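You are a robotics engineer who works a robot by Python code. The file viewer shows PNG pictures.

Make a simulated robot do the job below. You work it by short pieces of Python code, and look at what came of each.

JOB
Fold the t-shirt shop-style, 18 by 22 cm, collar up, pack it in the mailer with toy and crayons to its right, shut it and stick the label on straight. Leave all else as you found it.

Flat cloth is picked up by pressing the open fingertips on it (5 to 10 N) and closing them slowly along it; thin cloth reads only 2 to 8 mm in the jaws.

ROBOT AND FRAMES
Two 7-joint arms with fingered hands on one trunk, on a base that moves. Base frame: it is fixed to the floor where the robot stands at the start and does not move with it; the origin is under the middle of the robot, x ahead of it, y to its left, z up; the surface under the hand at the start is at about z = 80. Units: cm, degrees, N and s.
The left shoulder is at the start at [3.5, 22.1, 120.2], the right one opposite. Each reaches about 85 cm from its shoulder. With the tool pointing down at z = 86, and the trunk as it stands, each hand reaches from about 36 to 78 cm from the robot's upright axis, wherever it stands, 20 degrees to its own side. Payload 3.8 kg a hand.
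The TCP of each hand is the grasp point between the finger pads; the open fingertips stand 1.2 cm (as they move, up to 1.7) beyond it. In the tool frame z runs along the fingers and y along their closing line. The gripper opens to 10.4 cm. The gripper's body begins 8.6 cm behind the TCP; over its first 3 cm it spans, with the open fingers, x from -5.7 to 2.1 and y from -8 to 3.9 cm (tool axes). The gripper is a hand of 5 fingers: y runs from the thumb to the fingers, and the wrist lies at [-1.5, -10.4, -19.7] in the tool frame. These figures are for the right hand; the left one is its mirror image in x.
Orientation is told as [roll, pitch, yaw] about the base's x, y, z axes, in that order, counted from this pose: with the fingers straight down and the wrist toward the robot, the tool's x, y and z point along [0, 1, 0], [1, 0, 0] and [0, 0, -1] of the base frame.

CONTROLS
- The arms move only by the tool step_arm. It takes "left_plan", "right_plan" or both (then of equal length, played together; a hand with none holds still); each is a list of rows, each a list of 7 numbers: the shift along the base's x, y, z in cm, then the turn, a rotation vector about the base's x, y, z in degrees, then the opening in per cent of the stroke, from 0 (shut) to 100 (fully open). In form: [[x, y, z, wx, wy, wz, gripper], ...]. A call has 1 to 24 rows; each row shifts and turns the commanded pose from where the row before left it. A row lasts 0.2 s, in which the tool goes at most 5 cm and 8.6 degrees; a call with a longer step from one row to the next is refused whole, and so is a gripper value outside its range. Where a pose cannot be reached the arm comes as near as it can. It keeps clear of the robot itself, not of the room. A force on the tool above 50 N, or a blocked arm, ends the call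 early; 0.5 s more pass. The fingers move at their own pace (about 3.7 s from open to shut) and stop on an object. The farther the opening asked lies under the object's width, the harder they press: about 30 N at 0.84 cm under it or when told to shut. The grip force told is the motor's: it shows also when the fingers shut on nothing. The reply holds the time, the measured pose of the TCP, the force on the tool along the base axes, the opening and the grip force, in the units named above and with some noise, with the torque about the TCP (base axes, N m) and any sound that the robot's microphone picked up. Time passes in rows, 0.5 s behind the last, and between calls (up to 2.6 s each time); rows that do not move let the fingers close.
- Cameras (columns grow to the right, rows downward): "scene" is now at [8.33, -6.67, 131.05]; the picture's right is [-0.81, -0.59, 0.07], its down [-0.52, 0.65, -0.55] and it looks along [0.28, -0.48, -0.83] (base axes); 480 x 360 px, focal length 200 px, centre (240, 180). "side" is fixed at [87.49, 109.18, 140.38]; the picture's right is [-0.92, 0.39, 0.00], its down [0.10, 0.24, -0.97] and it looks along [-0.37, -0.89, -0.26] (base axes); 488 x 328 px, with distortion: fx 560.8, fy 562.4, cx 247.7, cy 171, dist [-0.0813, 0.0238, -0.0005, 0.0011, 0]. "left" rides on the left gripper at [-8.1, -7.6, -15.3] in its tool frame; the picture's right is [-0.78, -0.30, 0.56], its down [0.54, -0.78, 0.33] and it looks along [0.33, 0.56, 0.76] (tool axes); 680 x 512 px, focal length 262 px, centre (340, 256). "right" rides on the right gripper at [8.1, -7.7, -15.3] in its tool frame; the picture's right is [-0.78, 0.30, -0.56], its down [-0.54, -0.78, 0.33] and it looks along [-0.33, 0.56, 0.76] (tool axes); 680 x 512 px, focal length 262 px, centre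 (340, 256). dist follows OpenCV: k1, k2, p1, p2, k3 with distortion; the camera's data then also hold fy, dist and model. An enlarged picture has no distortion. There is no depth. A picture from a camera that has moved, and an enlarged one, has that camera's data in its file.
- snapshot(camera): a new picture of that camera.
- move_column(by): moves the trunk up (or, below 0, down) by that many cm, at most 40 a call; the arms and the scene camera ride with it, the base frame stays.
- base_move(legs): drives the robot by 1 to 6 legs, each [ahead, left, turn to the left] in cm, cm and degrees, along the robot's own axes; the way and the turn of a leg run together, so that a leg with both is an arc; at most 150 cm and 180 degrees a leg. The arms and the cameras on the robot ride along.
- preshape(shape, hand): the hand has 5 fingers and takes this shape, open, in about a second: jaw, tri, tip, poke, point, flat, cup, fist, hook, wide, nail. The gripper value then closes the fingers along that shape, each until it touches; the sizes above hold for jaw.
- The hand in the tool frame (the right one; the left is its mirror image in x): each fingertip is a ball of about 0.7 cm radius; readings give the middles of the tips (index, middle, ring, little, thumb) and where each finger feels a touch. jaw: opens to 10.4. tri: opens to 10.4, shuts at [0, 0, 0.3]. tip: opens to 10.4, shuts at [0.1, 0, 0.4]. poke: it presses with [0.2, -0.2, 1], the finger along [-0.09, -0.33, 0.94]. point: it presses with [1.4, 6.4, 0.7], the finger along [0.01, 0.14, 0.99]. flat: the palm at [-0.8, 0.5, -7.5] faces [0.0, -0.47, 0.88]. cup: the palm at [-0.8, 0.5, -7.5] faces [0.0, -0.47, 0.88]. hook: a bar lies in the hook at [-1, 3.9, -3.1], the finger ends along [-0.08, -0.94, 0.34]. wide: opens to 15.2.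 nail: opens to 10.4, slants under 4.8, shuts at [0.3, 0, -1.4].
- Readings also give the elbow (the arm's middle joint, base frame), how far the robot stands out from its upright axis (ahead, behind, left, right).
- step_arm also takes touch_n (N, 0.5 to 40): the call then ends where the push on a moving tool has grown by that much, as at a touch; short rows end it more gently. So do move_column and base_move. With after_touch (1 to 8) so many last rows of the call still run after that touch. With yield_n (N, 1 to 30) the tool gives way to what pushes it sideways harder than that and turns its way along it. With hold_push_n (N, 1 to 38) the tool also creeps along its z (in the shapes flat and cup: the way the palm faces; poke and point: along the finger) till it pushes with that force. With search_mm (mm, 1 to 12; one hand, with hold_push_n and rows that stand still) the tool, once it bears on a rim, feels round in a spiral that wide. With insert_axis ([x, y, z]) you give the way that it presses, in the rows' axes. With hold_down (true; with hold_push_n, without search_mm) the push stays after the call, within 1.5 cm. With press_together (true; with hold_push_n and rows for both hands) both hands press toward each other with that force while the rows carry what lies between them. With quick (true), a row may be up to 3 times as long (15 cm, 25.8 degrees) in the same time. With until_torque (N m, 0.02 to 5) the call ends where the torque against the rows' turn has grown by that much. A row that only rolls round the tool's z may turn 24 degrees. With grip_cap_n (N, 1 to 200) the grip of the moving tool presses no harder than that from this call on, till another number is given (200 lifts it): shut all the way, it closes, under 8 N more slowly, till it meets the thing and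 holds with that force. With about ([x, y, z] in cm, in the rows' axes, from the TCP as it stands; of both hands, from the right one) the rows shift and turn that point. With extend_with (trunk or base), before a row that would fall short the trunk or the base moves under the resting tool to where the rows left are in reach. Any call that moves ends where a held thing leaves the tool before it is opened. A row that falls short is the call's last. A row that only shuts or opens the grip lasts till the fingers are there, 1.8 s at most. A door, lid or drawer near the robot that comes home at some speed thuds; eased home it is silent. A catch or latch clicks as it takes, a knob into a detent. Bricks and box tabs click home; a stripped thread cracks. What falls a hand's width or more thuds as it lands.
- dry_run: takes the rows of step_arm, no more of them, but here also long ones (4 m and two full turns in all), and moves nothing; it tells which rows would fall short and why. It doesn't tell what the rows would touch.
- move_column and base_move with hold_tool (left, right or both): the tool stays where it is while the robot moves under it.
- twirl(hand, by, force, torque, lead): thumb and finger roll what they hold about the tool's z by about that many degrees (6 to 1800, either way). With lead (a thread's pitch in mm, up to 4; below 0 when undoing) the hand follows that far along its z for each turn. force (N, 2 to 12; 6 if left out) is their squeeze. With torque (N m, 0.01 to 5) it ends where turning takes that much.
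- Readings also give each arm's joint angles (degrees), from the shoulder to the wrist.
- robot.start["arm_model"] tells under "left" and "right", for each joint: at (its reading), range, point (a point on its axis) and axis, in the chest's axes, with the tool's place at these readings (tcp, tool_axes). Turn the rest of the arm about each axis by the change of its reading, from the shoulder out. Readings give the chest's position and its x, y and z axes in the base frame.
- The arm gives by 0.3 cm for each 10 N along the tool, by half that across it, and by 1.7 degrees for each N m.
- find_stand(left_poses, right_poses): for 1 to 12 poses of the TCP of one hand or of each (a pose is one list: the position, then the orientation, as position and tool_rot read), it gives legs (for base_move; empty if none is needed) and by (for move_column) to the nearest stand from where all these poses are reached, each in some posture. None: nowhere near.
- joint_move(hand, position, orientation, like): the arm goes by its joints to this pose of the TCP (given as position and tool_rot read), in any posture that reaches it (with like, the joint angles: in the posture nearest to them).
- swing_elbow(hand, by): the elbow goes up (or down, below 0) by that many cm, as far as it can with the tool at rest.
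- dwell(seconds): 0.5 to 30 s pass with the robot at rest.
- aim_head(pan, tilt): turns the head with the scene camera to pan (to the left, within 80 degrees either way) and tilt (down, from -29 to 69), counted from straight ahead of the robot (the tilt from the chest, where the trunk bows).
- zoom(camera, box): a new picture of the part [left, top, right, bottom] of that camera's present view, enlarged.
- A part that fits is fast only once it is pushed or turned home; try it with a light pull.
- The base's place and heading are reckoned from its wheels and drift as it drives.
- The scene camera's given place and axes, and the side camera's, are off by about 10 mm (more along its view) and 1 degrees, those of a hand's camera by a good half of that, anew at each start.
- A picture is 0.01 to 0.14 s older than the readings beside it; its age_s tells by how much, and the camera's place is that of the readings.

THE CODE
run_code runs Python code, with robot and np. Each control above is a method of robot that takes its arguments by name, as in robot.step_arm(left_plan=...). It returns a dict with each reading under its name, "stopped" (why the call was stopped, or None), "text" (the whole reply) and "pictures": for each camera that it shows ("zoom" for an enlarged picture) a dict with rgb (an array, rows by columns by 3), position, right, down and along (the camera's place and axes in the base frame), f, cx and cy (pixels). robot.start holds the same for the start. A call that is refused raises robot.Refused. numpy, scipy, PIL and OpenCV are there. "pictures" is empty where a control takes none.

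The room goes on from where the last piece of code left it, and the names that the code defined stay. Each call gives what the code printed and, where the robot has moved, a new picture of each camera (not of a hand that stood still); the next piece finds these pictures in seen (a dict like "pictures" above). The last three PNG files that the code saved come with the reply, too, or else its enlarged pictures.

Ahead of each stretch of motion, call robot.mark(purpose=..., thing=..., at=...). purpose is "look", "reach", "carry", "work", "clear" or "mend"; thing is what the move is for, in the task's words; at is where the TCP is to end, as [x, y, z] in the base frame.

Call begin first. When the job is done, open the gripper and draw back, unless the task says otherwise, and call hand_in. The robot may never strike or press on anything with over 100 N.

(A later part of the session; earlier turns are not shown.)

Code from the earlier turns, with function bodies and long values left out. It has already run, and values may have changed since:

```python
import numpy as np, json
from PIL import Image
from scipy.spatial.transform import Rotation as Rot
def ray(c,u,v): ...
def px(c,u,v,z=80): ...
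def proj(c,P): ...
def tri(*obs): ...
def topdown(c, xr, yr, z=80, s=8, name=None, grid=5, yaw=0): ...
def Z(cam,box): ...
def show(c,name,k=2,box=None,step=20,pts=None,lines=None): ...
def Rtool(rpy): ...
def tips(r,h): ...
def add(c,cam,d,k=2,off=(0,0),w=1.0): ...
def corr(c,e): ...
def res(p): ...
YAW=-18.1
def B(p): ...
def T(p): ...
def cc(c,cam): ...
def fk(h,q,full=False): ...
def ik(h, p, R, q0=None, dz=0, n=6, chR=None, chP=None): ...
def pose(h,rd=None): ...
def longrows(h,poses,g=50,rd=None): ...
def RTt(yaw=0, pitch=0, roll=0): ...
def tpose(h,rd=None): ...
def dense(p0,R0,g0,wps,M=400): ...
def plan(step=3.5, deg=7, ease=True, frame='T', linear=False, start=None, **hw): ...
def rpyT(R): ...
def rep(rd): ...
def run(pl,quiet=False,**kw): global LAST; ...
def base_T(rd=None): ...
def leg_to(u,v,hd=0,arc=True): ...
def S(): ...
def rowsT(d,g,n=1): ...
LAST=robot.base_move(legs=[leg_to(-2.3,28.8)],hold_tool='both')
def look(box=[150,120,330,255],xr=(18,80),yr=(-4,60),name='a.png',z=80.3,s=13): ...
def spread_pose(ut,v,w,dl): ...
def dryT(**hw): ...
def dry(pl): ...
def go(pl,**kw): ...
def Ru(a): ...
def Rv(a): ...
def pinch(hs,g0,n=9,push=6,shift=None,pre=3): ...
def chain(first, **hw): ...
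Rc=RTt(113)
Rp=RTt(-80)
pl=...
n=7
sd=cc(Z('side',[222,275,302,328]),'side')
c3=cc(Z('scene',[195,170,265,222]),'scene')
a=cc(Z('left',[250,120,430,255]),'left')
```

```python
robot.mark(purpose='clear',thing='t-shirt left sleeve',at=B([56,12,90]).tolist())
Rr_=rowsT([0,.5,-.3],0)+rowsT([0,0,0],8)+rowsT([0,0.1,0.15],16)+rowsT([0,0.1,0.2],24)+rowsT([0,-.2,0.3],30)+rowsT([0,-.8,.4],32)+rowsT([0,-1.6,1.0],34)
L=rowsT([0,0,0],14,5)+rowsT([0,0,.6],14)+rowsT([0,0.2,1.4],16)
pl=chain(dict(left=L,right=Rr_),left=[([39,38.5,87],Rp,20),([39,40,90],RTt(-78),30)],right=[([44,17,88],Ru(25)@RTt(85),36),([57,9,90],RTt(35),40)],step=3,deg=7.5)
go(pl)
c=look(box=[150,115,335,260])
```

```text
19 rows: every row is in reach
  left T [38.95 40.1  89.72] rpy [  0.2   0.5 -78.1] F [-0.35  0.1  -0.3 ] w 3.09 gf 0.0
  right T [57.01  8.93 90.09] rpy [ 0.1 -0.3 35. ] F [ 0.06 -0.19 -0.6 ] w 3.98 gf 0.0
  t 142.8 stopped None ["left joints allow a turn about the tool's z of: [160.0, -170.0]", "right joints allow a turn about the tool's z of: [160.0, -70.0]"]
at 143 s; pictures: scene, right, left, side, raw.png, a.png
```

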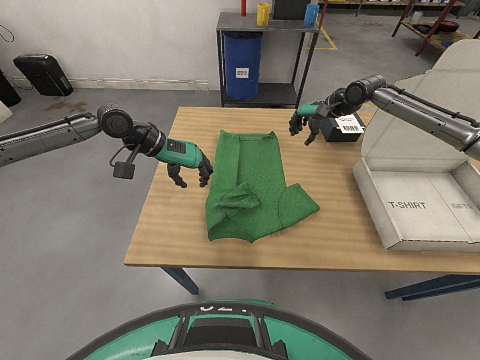

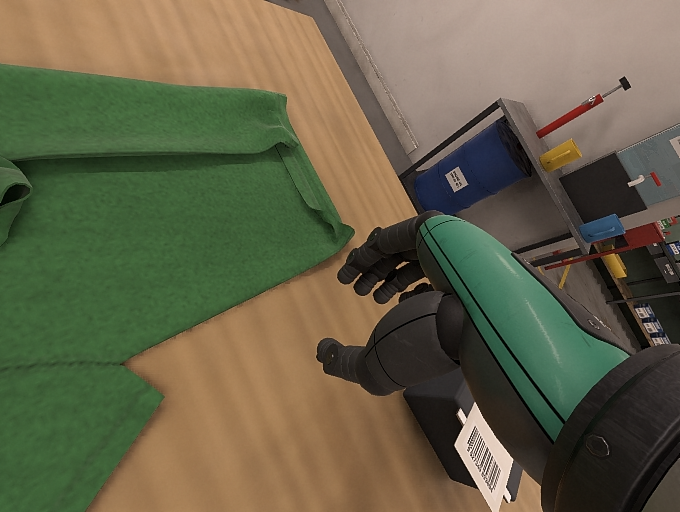

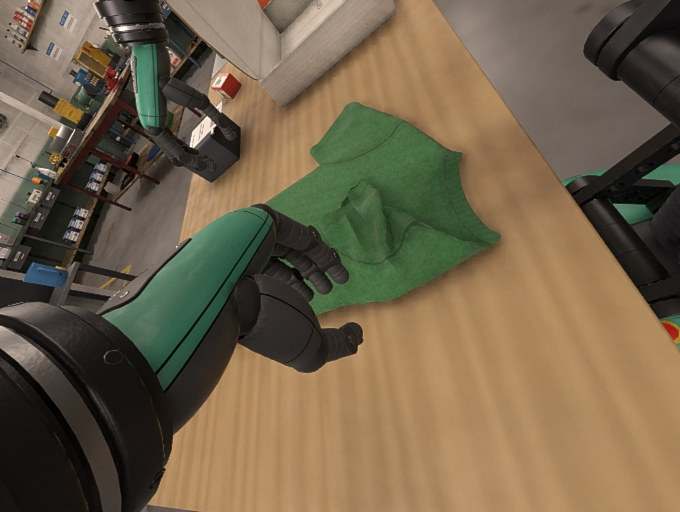

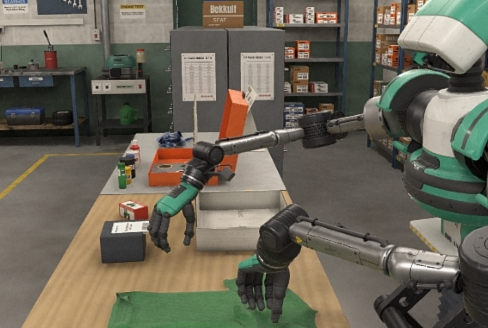

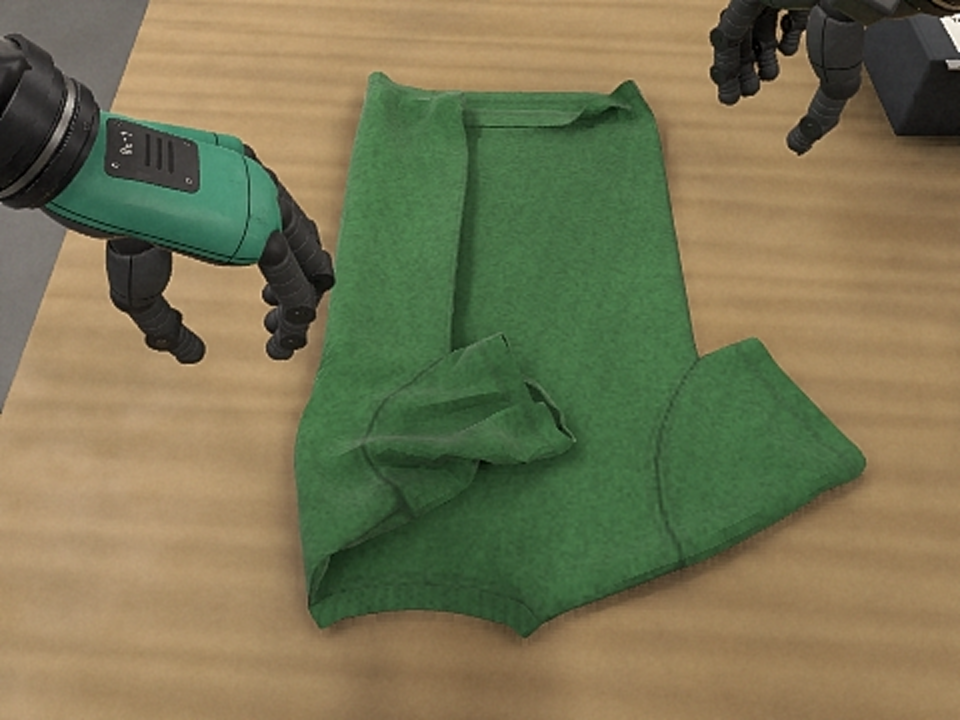

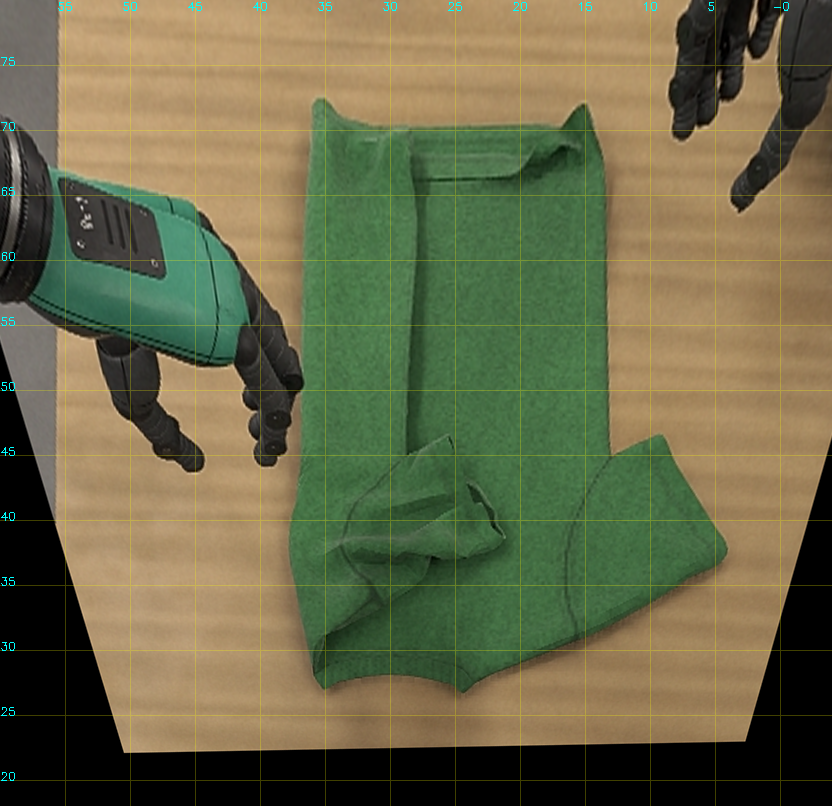

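```python
def spread2(th,yaw,w,dl):
    sep=w+1.44;R=RTt(yaw,-np.degrees(np.arctan(dl/sep)))
    return np.array(th)-R@np.array([0,-sep/2,.27]),R
def spread_rows(th,yaw,w0,w1,dl,N):
    rows=[[0,0,0,0,0,0,w0/10.4*100]]*3;p,R=spread2(th,yaw,w0,dl)
    for i in range(1,N+1):
        w=w0+(w1-w0)*i/N;q,Q=spread2(th,yaw,w,dl)
        rows.append(list(map(float,np.r_[B(q-p),B(np.degrees(Rot.from_matrix(Q@R.T).as_rotvec())),w/10.4*100])));p,R=q,Q
    return rows
th=[52,26.2,80.7]
p,R=spread2(th,88,2.9,.45)
robot.mark(purpose='mend',thing='t-shirt left fold (slide it back out)',at=B(p+[0,1.8,0]).tolist())
go(plan(right=[(p+[.5,-4,5.5],RTt(75,-4),30),(p+[0,0,2],R,28),(p+[0,0,.25],R,28)],step=2.5))
go(dict(right_plan=spread_rows(th,88,2.9,6.7,.45,9)),hold_push_n=3.5)
c=look(box=[150,115,335,260])
```

```text
11 rows: every row is in reach
  left T [38.95 40.09 89.72] rpy [  0.2   0.5 -78.1] F [-0.44  0.07 -0.1 ] w 3.09 gf 0.0
  right T [52.07 28.43 81.35] rpy [ 0.  -5.9 88.5] F [0.   0.32 0.3 ] w 2.95 gf 0.1
  t 145.3 stopped None ["right joints allow a turn about the tool's z of: [190.0, -30.0]"]
12 rows: every row is in reach
  left T [38.93 40.08 89.72] rpy [  0.2   0.5 -78.1] F [-0.32  0.   -0.2 ] w 3.09 gf 0.0
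  right T [52.15 30.33 81.12] rpy [-0.1 -3.1 88.3] F [-0.38 -0.12  2.  ] w 6.84 gf 8.2
  t 148.2 stopped None ["right joints allow a turn about the tool's z of: [120.0, -30.0]"]
at 149 s; pictures: scene, right, side, raw.png, a.png
```

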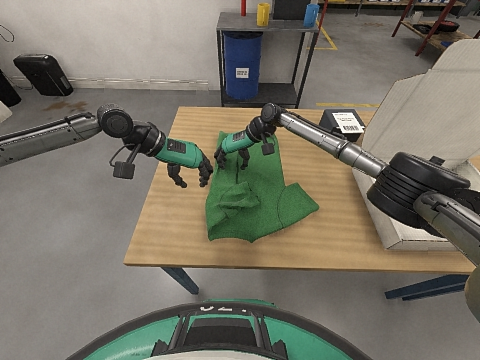

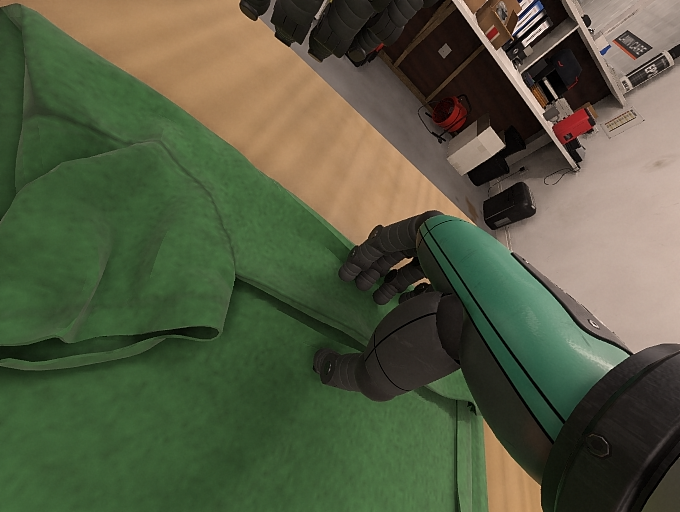

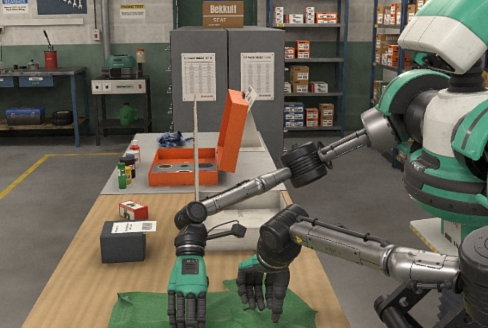

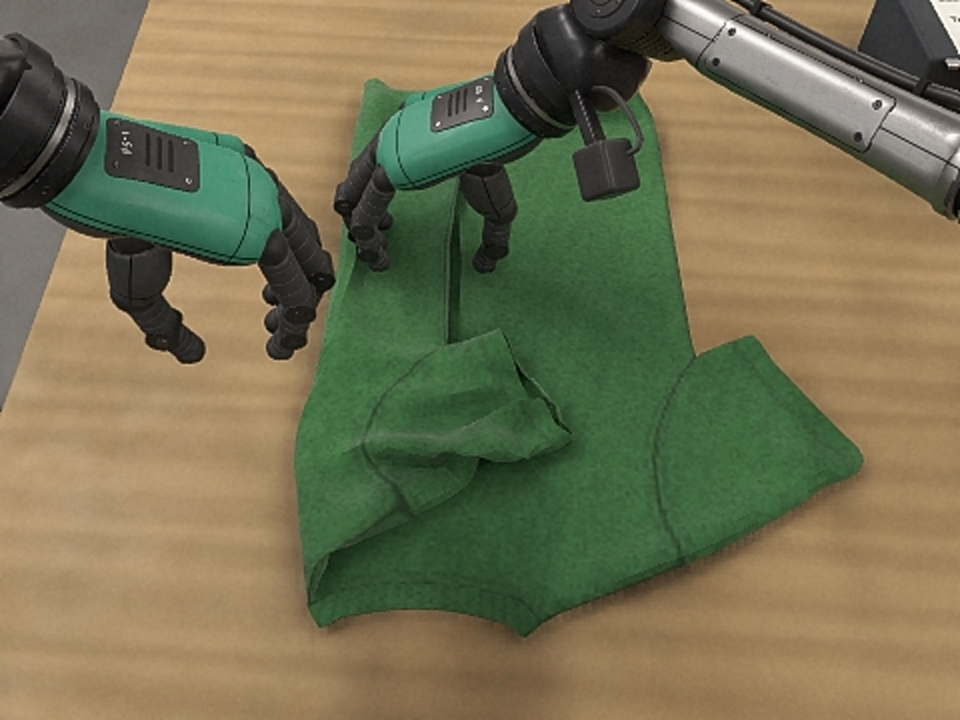

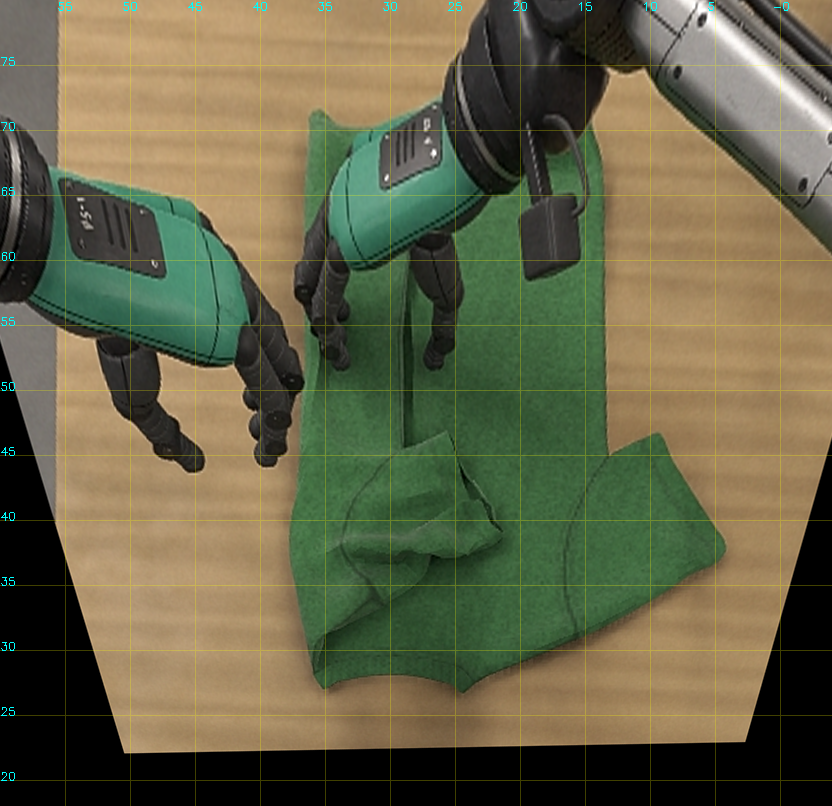

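```python
p,R=spread2(th,88,6.7,.45);rows=[]
seq=[(6.7,.3),(6.7,.1),(6.7,.1),(6.7,.1)]+[(w,.15) for w in np.linspace(6.7,10.3,9)[1:]]
for w,dl in seq:
    q,Q=spread2(th,88,w,dl)
    rows.append(list(map(float,np.r_[B(q-p),B(np.degrees(Rot.from_matrix(Q@R.T).as_rotvec())),w/10.4*100])));p,R=q,Q
go(dict(right_plan=rows),hold_push_n=5)
print(T(tips(LAST,'right')))
c=look(box=[150,115,335,260])
```

```text
12 rows: every row is in reach
  left T [38.94 40.09 89.73] rpy [  0.2   0.5 -78.1] F [-0.41 -0.03 -0.3 ] w 3.09 gf 0.0
  right T [52.17 32.17 80.83] rpy [ 0.2 -0.9 88.3] F [-0.22 -0.28  0.8 ] w 9.62 gf 0.0
  t 152.3 stopped None ["right joints allow a turn about the tool's z of: [100.0, -20.0]"]
[[51.76 38.18 80.67]
 [53.42 39.09 80.72]
 [55.17 37.93 80.95]
 [56.6  37.53 82.72]
 [52.04 25.65 80.8 ]]
at 153 s; pictures: scene, right, side, raw.png, a.png
```

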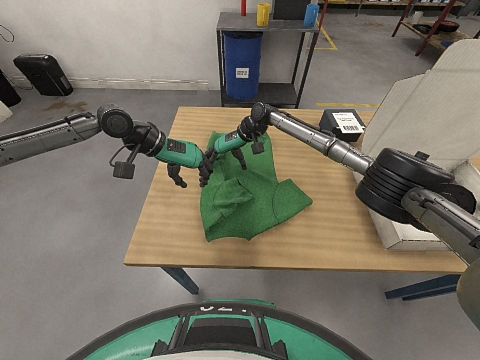

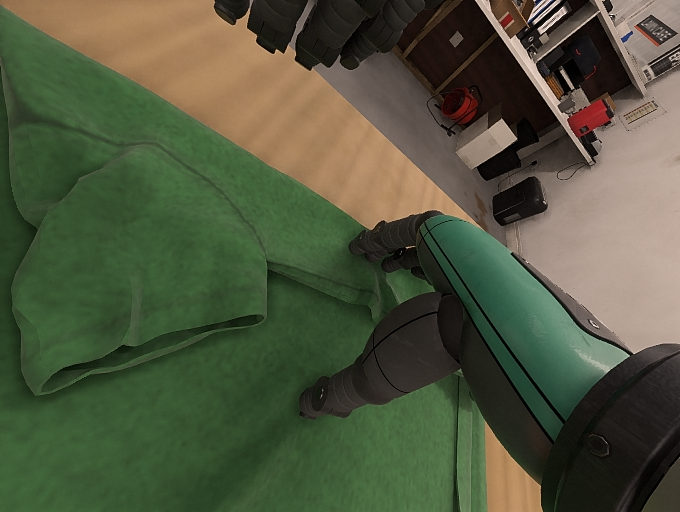

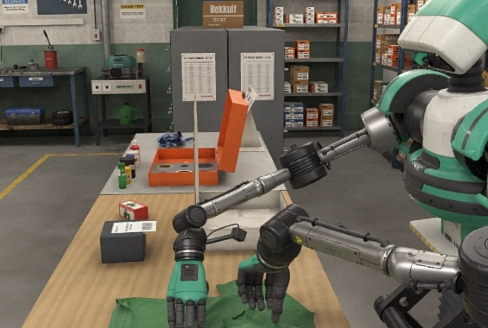

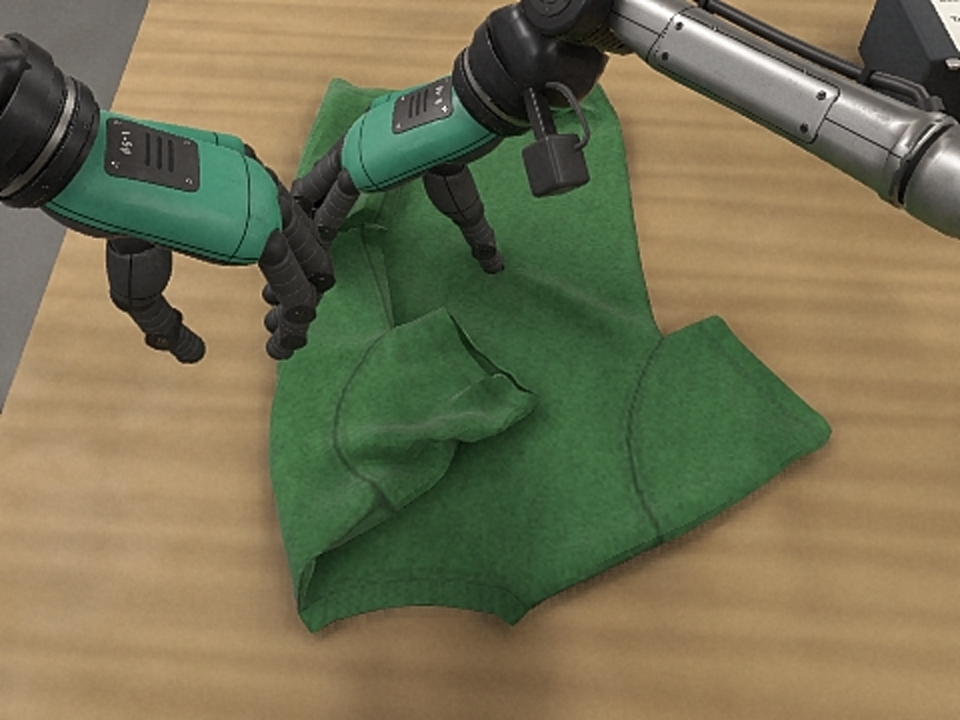

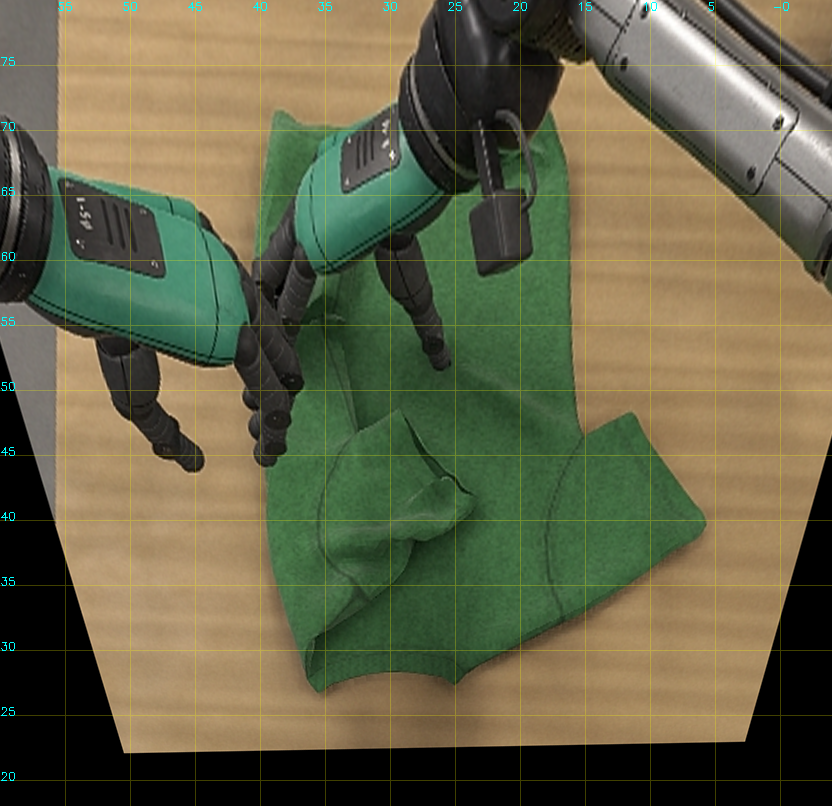

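```python
robot.mark(purpose='clear',thing='t-shirt left fold',at=B([60,10,90]).tolist())
go(plan(right=[([52.2,32,84],RTt(88),92),([54,24,89],RTt(60),66),([60,10,90],RTt(15),42)],step=3,deg=7.5))
c=look(box=[150,115,335,260])
```

```text
12 rows: every row is in reach
  left T [38.94 40.08 89.71] rpy [  0.2   0.5 -78.1] F [-0.25  0.13 -0.3 ] w 3.09 gf 0.1
  right T [60.06  9.95 90.  ] rpy [-0.3  0.3 14.8] F [-0.22  0.03 -0.1 ] w 4.3 gf 0.1
  t 157.2 stopped None ["right joints allow a turn about the tool's z of: [110.0, -70.0]"]
at 157 s; pictures: scene, right, side, raw.png, a.png
```

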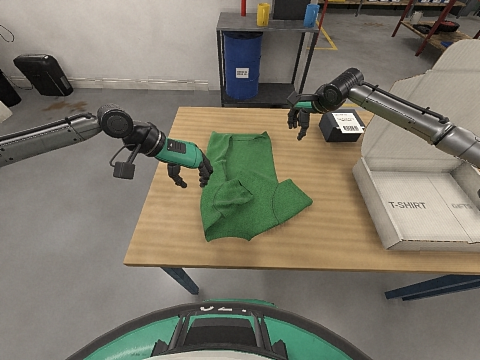

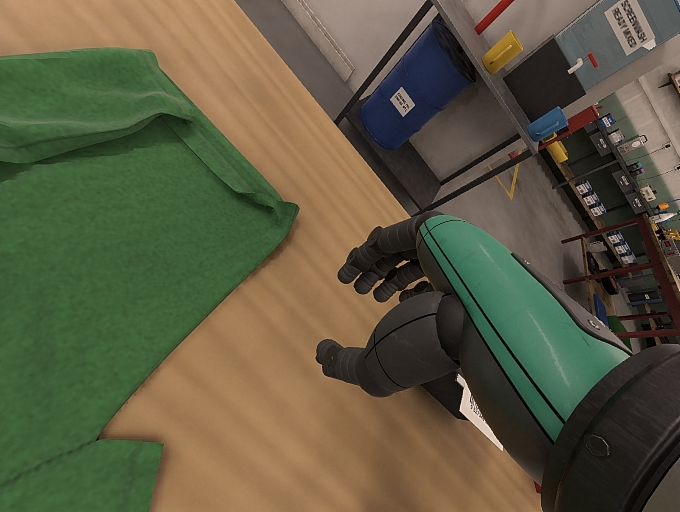

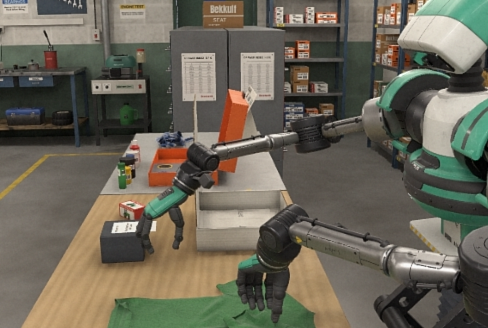

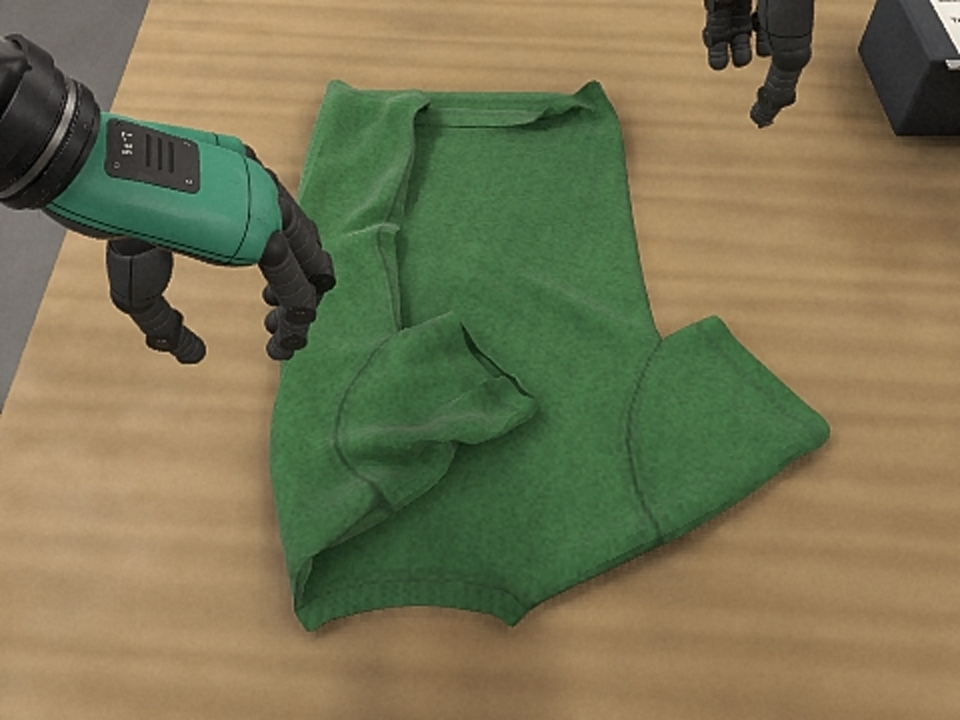

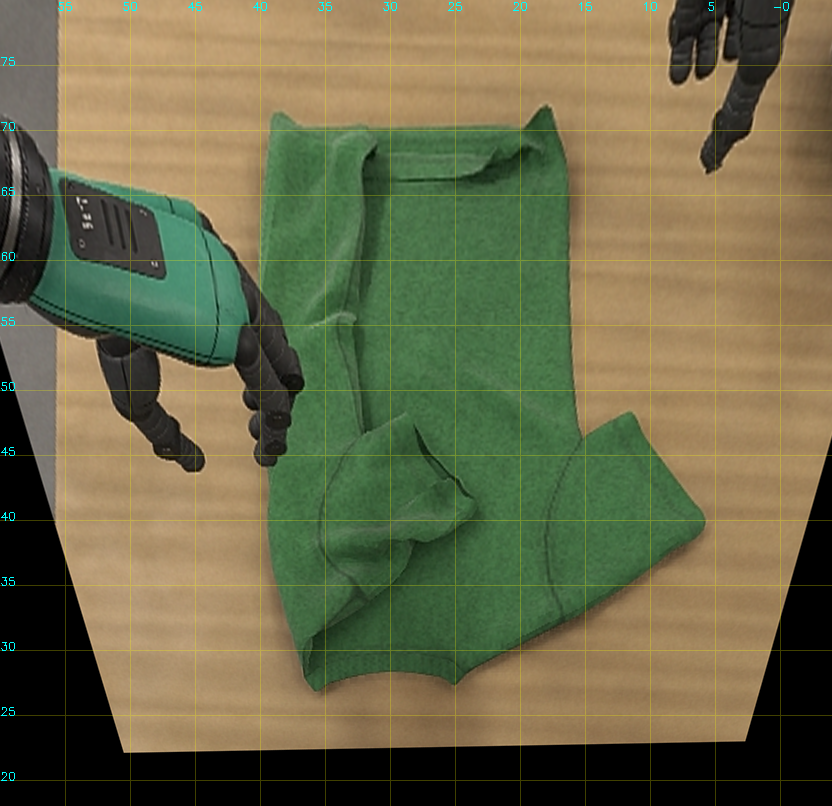

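```python
s_=S();a=cc(Z('right',[230,170,330,245]),'right');show(a,'a.png',k=1.5)
c3=cc(Z('scene',[246,124,280,150]),'scene');show(c3,'b.png')
sd=cc(Z('side',[100,285,150,318]),'side');show(sd,'c.png')
```

```text
at 157 s; pictures: a.png, b.png, c.png
```

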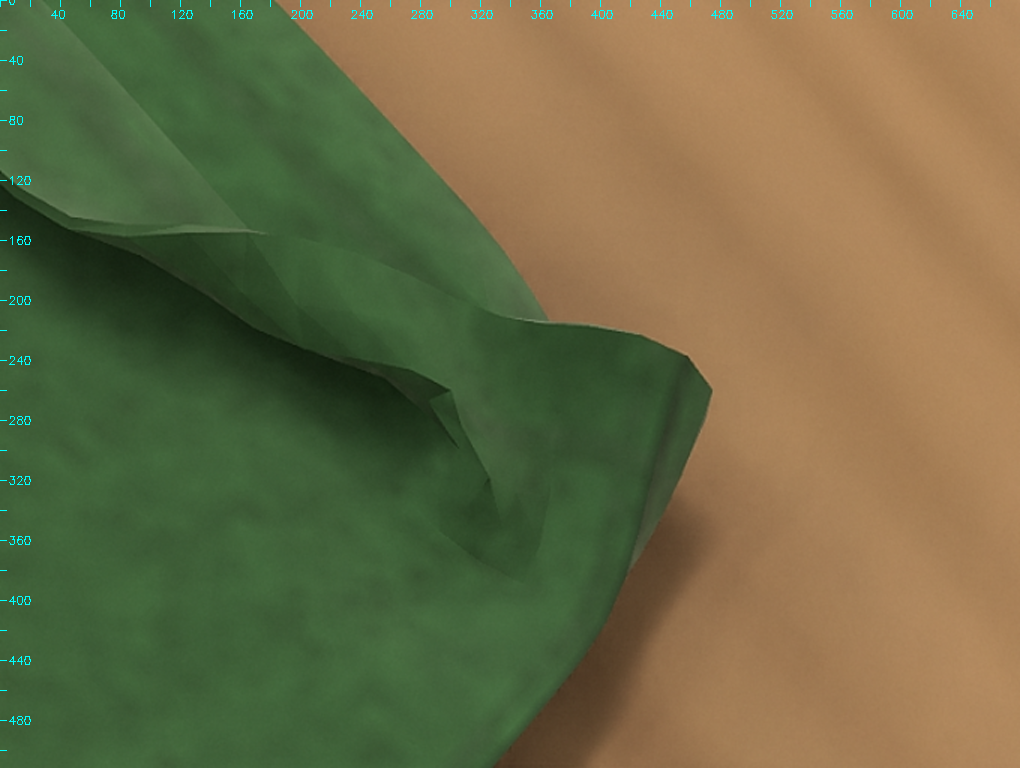

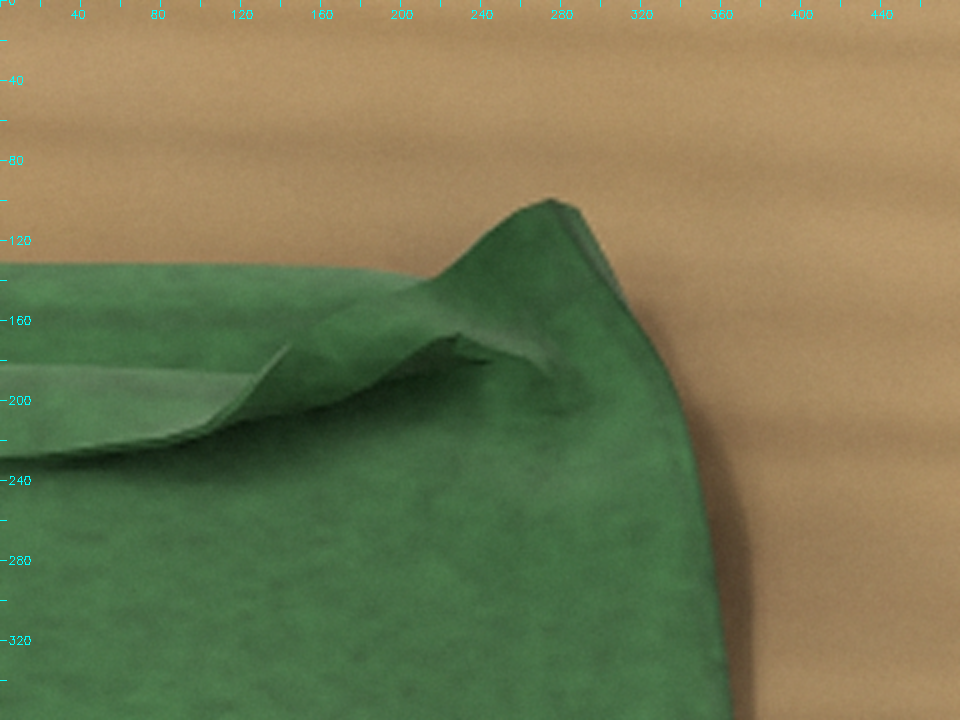

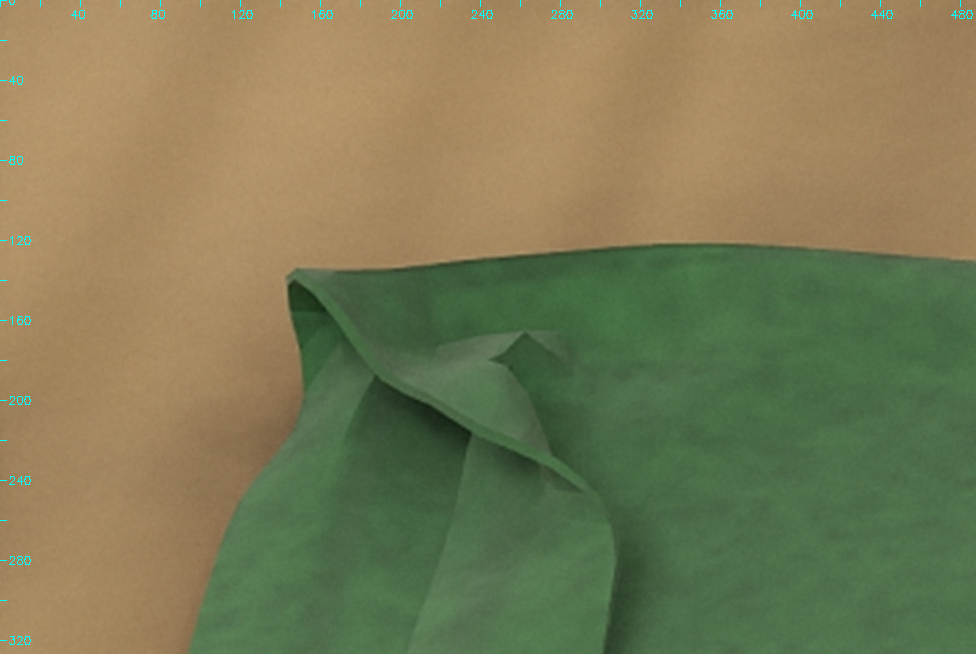

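```python
for n,o in dict(tip=((a,705/1.5,375/1.5),(c3,565/2,202/2),(sd,295/2,270/2)),bump=((a,451/1.5,390/1.5),(c3,460/2,335/2),(sd,525/2,333/2)),dip=((a,510/1.5,318/1.5),(c3,435/2,277/2),(sd,378/2,378/2))).items():
    p,e=tri(*o);print(n,T(p),e)
for z in (80,80.5,81): print(z,T(px(a,605/1.5,620/1.5,z))[:2],T(px(c3,680/2,400/2,z))[:2],T(px(c3,733/2,715/2,z))[:2],T(px(a,500/1.5,760/1.5,z))[:2])
Rs2=RTt(-64)
W=dict(left=[([41,22,89],RTt(-70)),([42,9,84],Rs2),([42,9,81],Rs2),([41.5,14,88],RTt(-72,-8)),([41,21.5,91],RTt(-85,-20)),([40.8,28,88],RTt(-97,-32)),([40.8,32,84],RTt(-105,-40))],
 right=[([65,15,87],RTt(8)),([67.5,17.8,84],RTt(0,-5)),([67.5,17.8,81],RTt(0,-5)),([67.5,19,84],Ru(-6)@RTt(0,-6)),([67.5,21.6,85.5],Ru(-14)@RTt(0,-8)),([67.5,24,84.5],Ru(-24)@RTt(0,-11)),([67.5,25.3,82.5],Ru(-32)@RTt(0,-14))])
print(dryT(**W))
```

```text
tip [70.5  17.88 81.33] [0.18, 0.05, 0.16]
bump [67.77 19.45 81.27] [0.28, 0.1, 0.21]
dip [69.34 19.7  80.91] [0.2, 0.07, 0.18]
80 [68.39 16.56] [67.92 16.34] [61.71 16.11] [66.18 16.22]
80.5 [68.04 16.56] [67.35 16.45] [61.19 16.22] [65.88 16.22]
81 [67.7  16.56] [66.77 16.56] [60.67 16.33] [65.58 16.22]
every row is in reach
at 157 s; pictures: scene, side
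```

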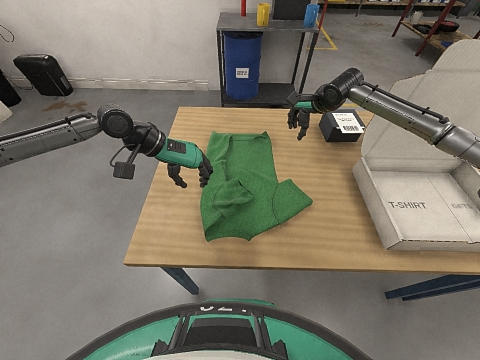

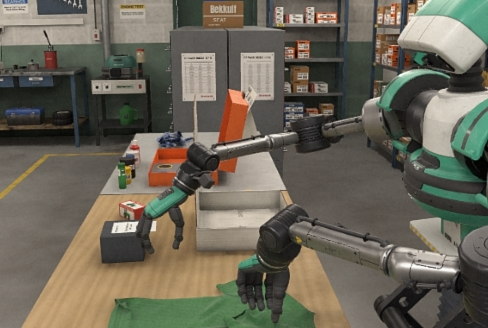

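```python
robot.mark(purpose='reach',thing='t-shirt right sleeve and hem corner',at=B([41.9,9,81]).tolist())
Rs2=RTt(-62)
go(plan(left=[([40.5,24,90],RTt(-70),31),([41.7,11,86],Rs2,31),([41.9,9,82.6],Rs2,31)],right=[([64.5,14,88.5],RTt(7),36),([68.6,17,85.5],RTt(0,-1),30),([69.4,17.4,83.2],RTt(0,-1),29)],step=3))
s_=S();a=cc(Z('right',[260,250,420,385]),'right');b=cc(Z('left',[250,240,430,385]),'left')
Image.fromarray(np.hstack([b['rgb'],a['rgb']])).save('a.png')
ta=topdown(s_['left'],(33,52),(0,19),z=80.1,yaw=YAW,s=28,grid=2);tb=topdown(s_['right'],(58,77),(8,27),z=80.4,yaw=YAW,s=28,grid=2)
Image.fromarray(np.hstack([ta,tb])).save('b.png')
print(T(tips(LAST,'left')),T(tips(LAST,'right')))
```

```text
13 rows: every row is in reach
  left T [41.93  9.03 82.63] rpy [  0.1  -0.1 -61.9] F [-0.32  0.   -0.2 ] w 3.11 gf 0.0
  right T [69.34 17.41 83.29] rpy [ 0.2 -1.1  0.3] F [-0.06  0.19 -0.5 ] w 3.11 gf 0.0
  t 160.3 stopped None ["left joints allow a turn about the tool's z of: [50.0, -50.0]", "right joints allow a turn about the tool's z of: [30.0, -20.0]"]
[[42.41  6.74 82.22]
 [44.09  7.52 82.21]
 [45.47  8.34 82.57]
 [46.92  8.89 83.85]
 [40.85 11.08 82.37]] [[71.49 18.02 82.97]
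 [71.71 16.37 82.95]
 [71.6  14.67 83.31]
 [71.81 13.13 84.54]
 [67.08 17.38 82.98]]
at 160 s; pictures: scene, right, left, side, a.png, b.png
```

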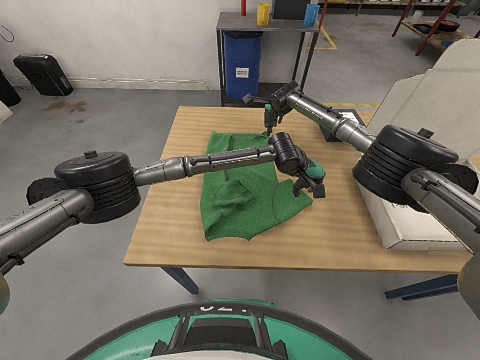

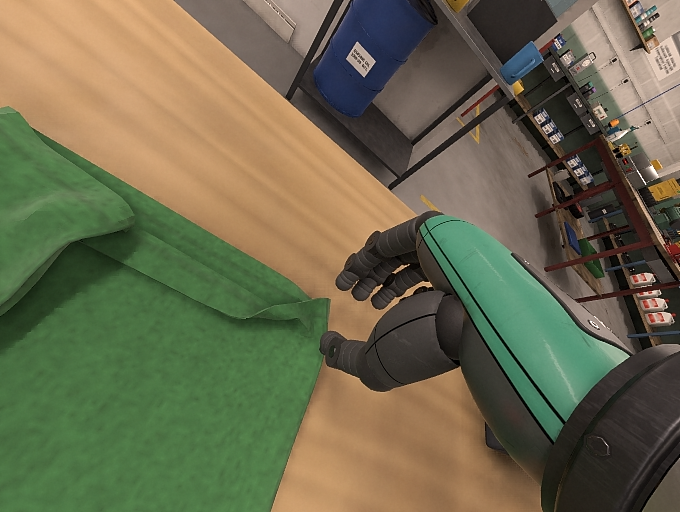

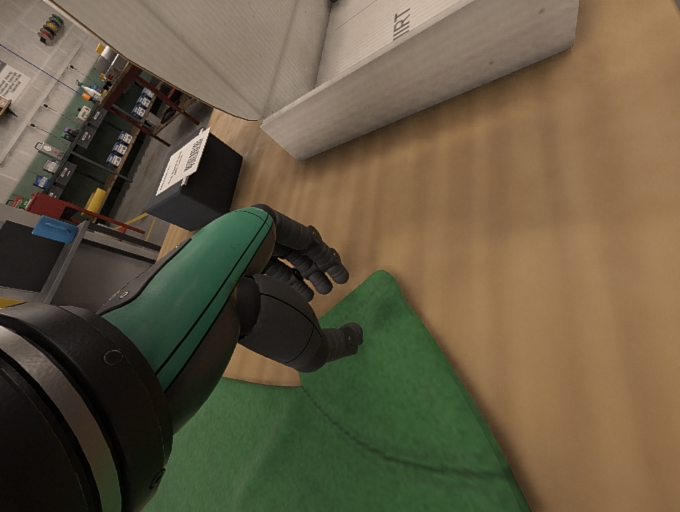

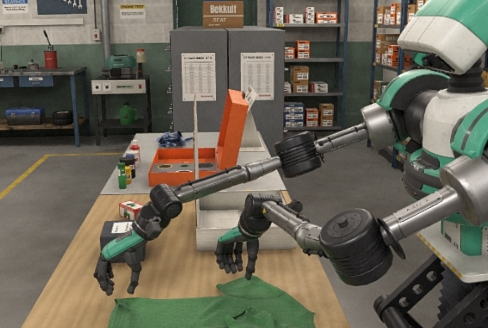

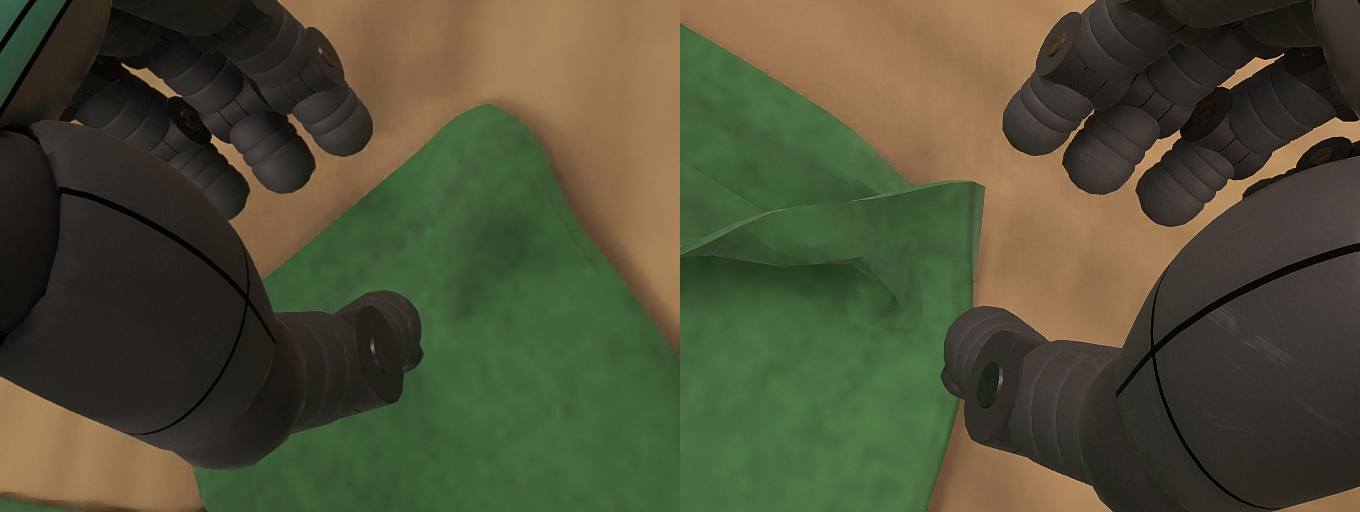

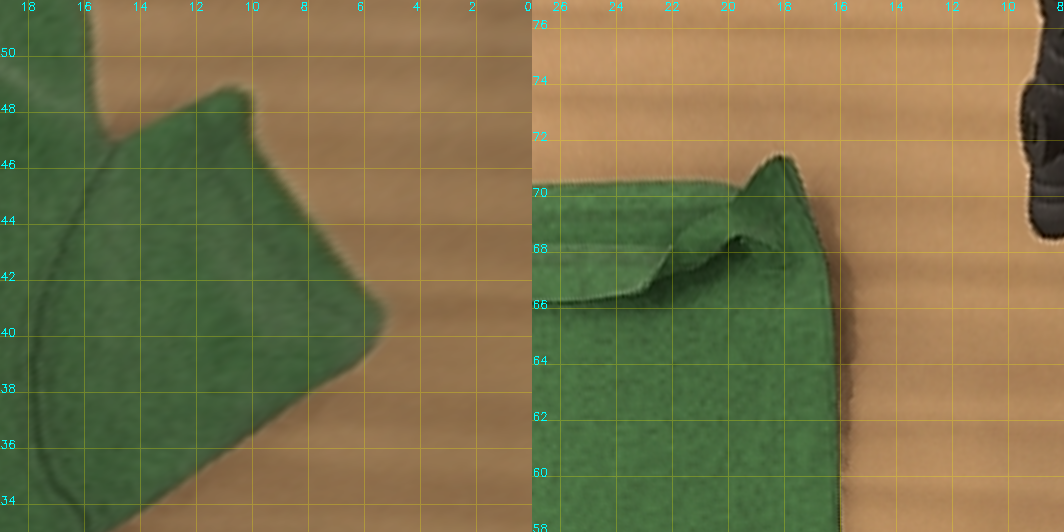

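```python
e1=T(px(b,440,135,80.15));e2=T(px(b,270,275,80.15));print(e1,e2,T(px(b,490,104,80.6)))
print([T(px(a,u-680,v,z)) for u,v,z in((984,186,81.3),(973,300,80.4),(950,440,80.2))])
d=(e2-e1)/np.linalg.norm(e2-e1);nrm=np.array([d[1],-d[0],0]);tp=T(tips(LAST,'left'));print('outside edge by',(tp-e1)@nrm)
```

```text
[41.26  6.41 80.15] [45.71  9.71 80.15] [39.81  5.92 80.6 ]
[array([70.76, 17.73, 81.3 ]), array([68.91, 16.65, 80.4 ]), array([66.33, 16.01, 80.2 ])]
outside edge by [ 0.42  0.79  0.96  1.38 -3.99]
at 160 s; pictures: none, as the robot has not moved
```

```python
go(plan(left=[([41.85,9.15,81.2],Rs2,31)],right=[([69.8,17.4,82.6],RTt(0,-1),30),([69.75,17.4,81.2],RTt(0,-1),30)][1:],step=.7))
robot.mark(purpose='work',thing='t-shirt right sleeve and hem corner (pinch)',at=B([41.5,9.8,81]).tolist())
pinch(['left','right'],dict(left=31,right=30),shift={'left':[-.35,.65,0],'right':[-1.1,0,0]})
a=cc(Z('right',[260,250,420,385]),'right');b=cc(Z('left',[250,240,430,385]),'left')
Image.fromarray(np.hstack([b['rgb'],a['rgb']])).save('a.png')
```

```text
5 rows: every row is in reach
  left T [41.84  9.11 81.18] rpy [  0.1  -0.2 -61.9] F [-0.38 -0.12 -0.3 ] w 3.11 gf 0.1
  right T [69.81 17.32 81.15] rpy [-0.3 -1.2 -0.1] F [-0.19  0.25  0.2 ] w 3.11 gf 0.0
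  t 161.9 stopped None ["left joints allow a turn about the tool's z of: [50.0, -50.0]", "right joints allow a turn about the tool's z of: [10.0, -10.0]"]
  left T [41.28  9.72 80.85] rpy [ -0.4  -0.6 -62. ] F [-3.1  -0.17  8.2 ] w 0.45 gf 30.2
  right T [68.71 17.72 80.78] rpy [-0.  -1.8  0. ] F [1.27 0.63 7.  ] w 0.5 gf 30.2
  t 165.1 stopped None ['left_touch: [[-0.57, 1.37, 1.16], -, -, -, -]', 'right_touch: [[0.98, 1.34, 1.17], -, -, -, -]', "left joints allow a turn about the tool's z of: [50.0, -60.0]", "right joints allow a turn about the tool's z of: [20.0, -20.0]"]
left [[-1.06, 1.08, 0.39], [1.09, 0.85, 0.26], [2.79, 0.45, 0.05], [4.39, 0.61, -1.2], [-0.12, 0.23, -0.15]]
right [[0.56, 1.24, 0.38], [-1.12, 0.41, 0.04], [-2.7, 0.45, 0.05], [-4.29, 0.56, -1.28], [-0.09, 0.49, -0.27]]
at 166 s; pictures: scene, right, left, side, a.png
```

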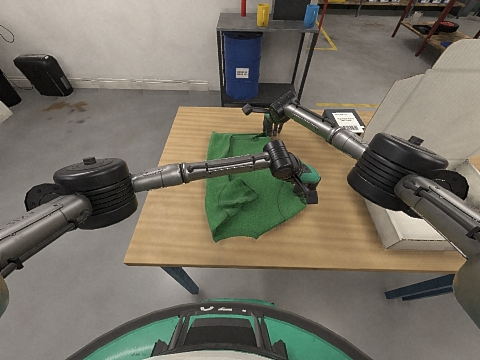

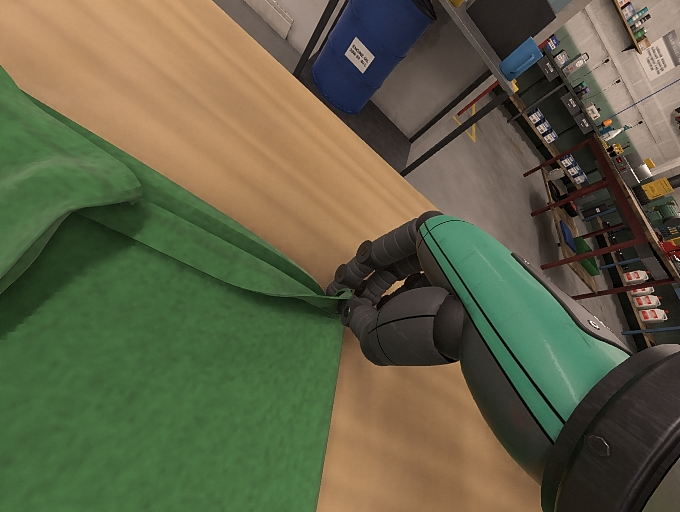

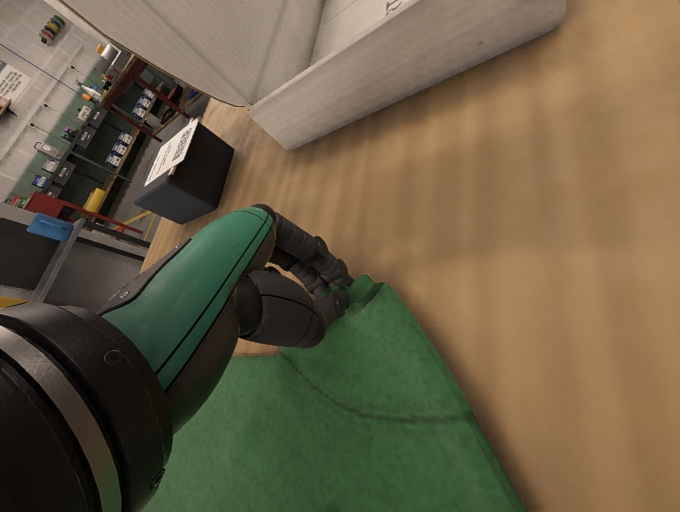

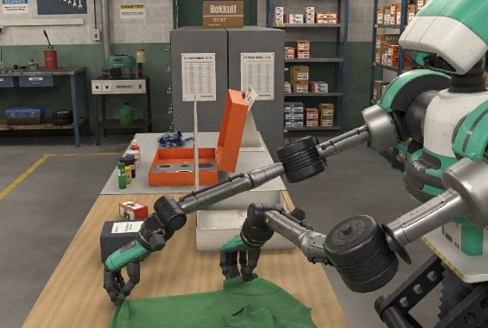

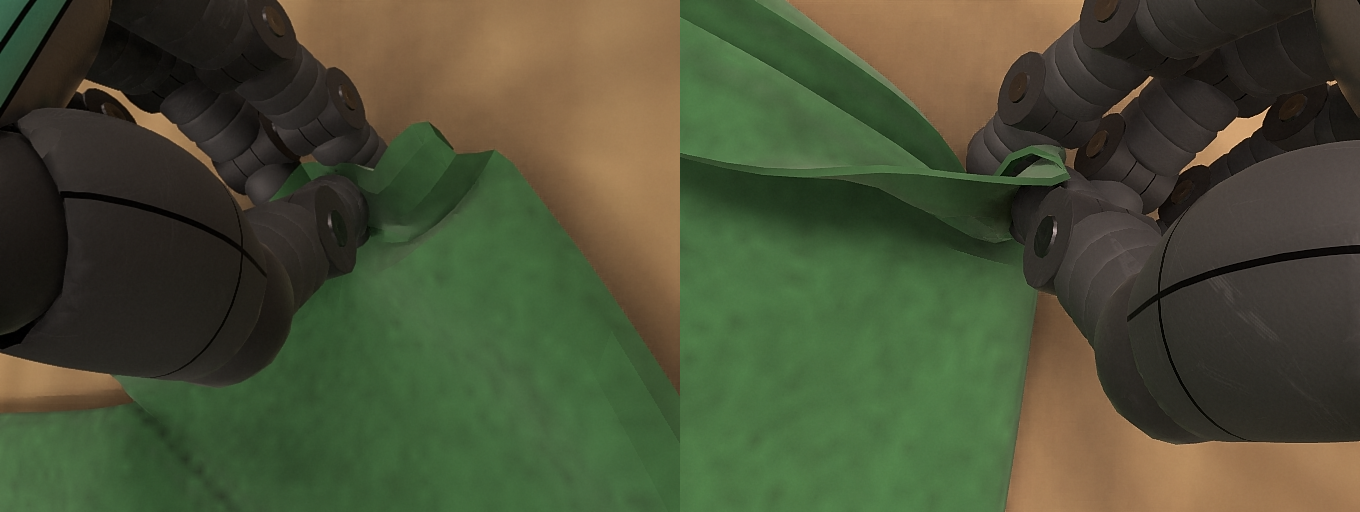

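```python
c=look(box=[150,115,335,260])
```

```text
at 166 s; pictures: raw.png, a.png
```

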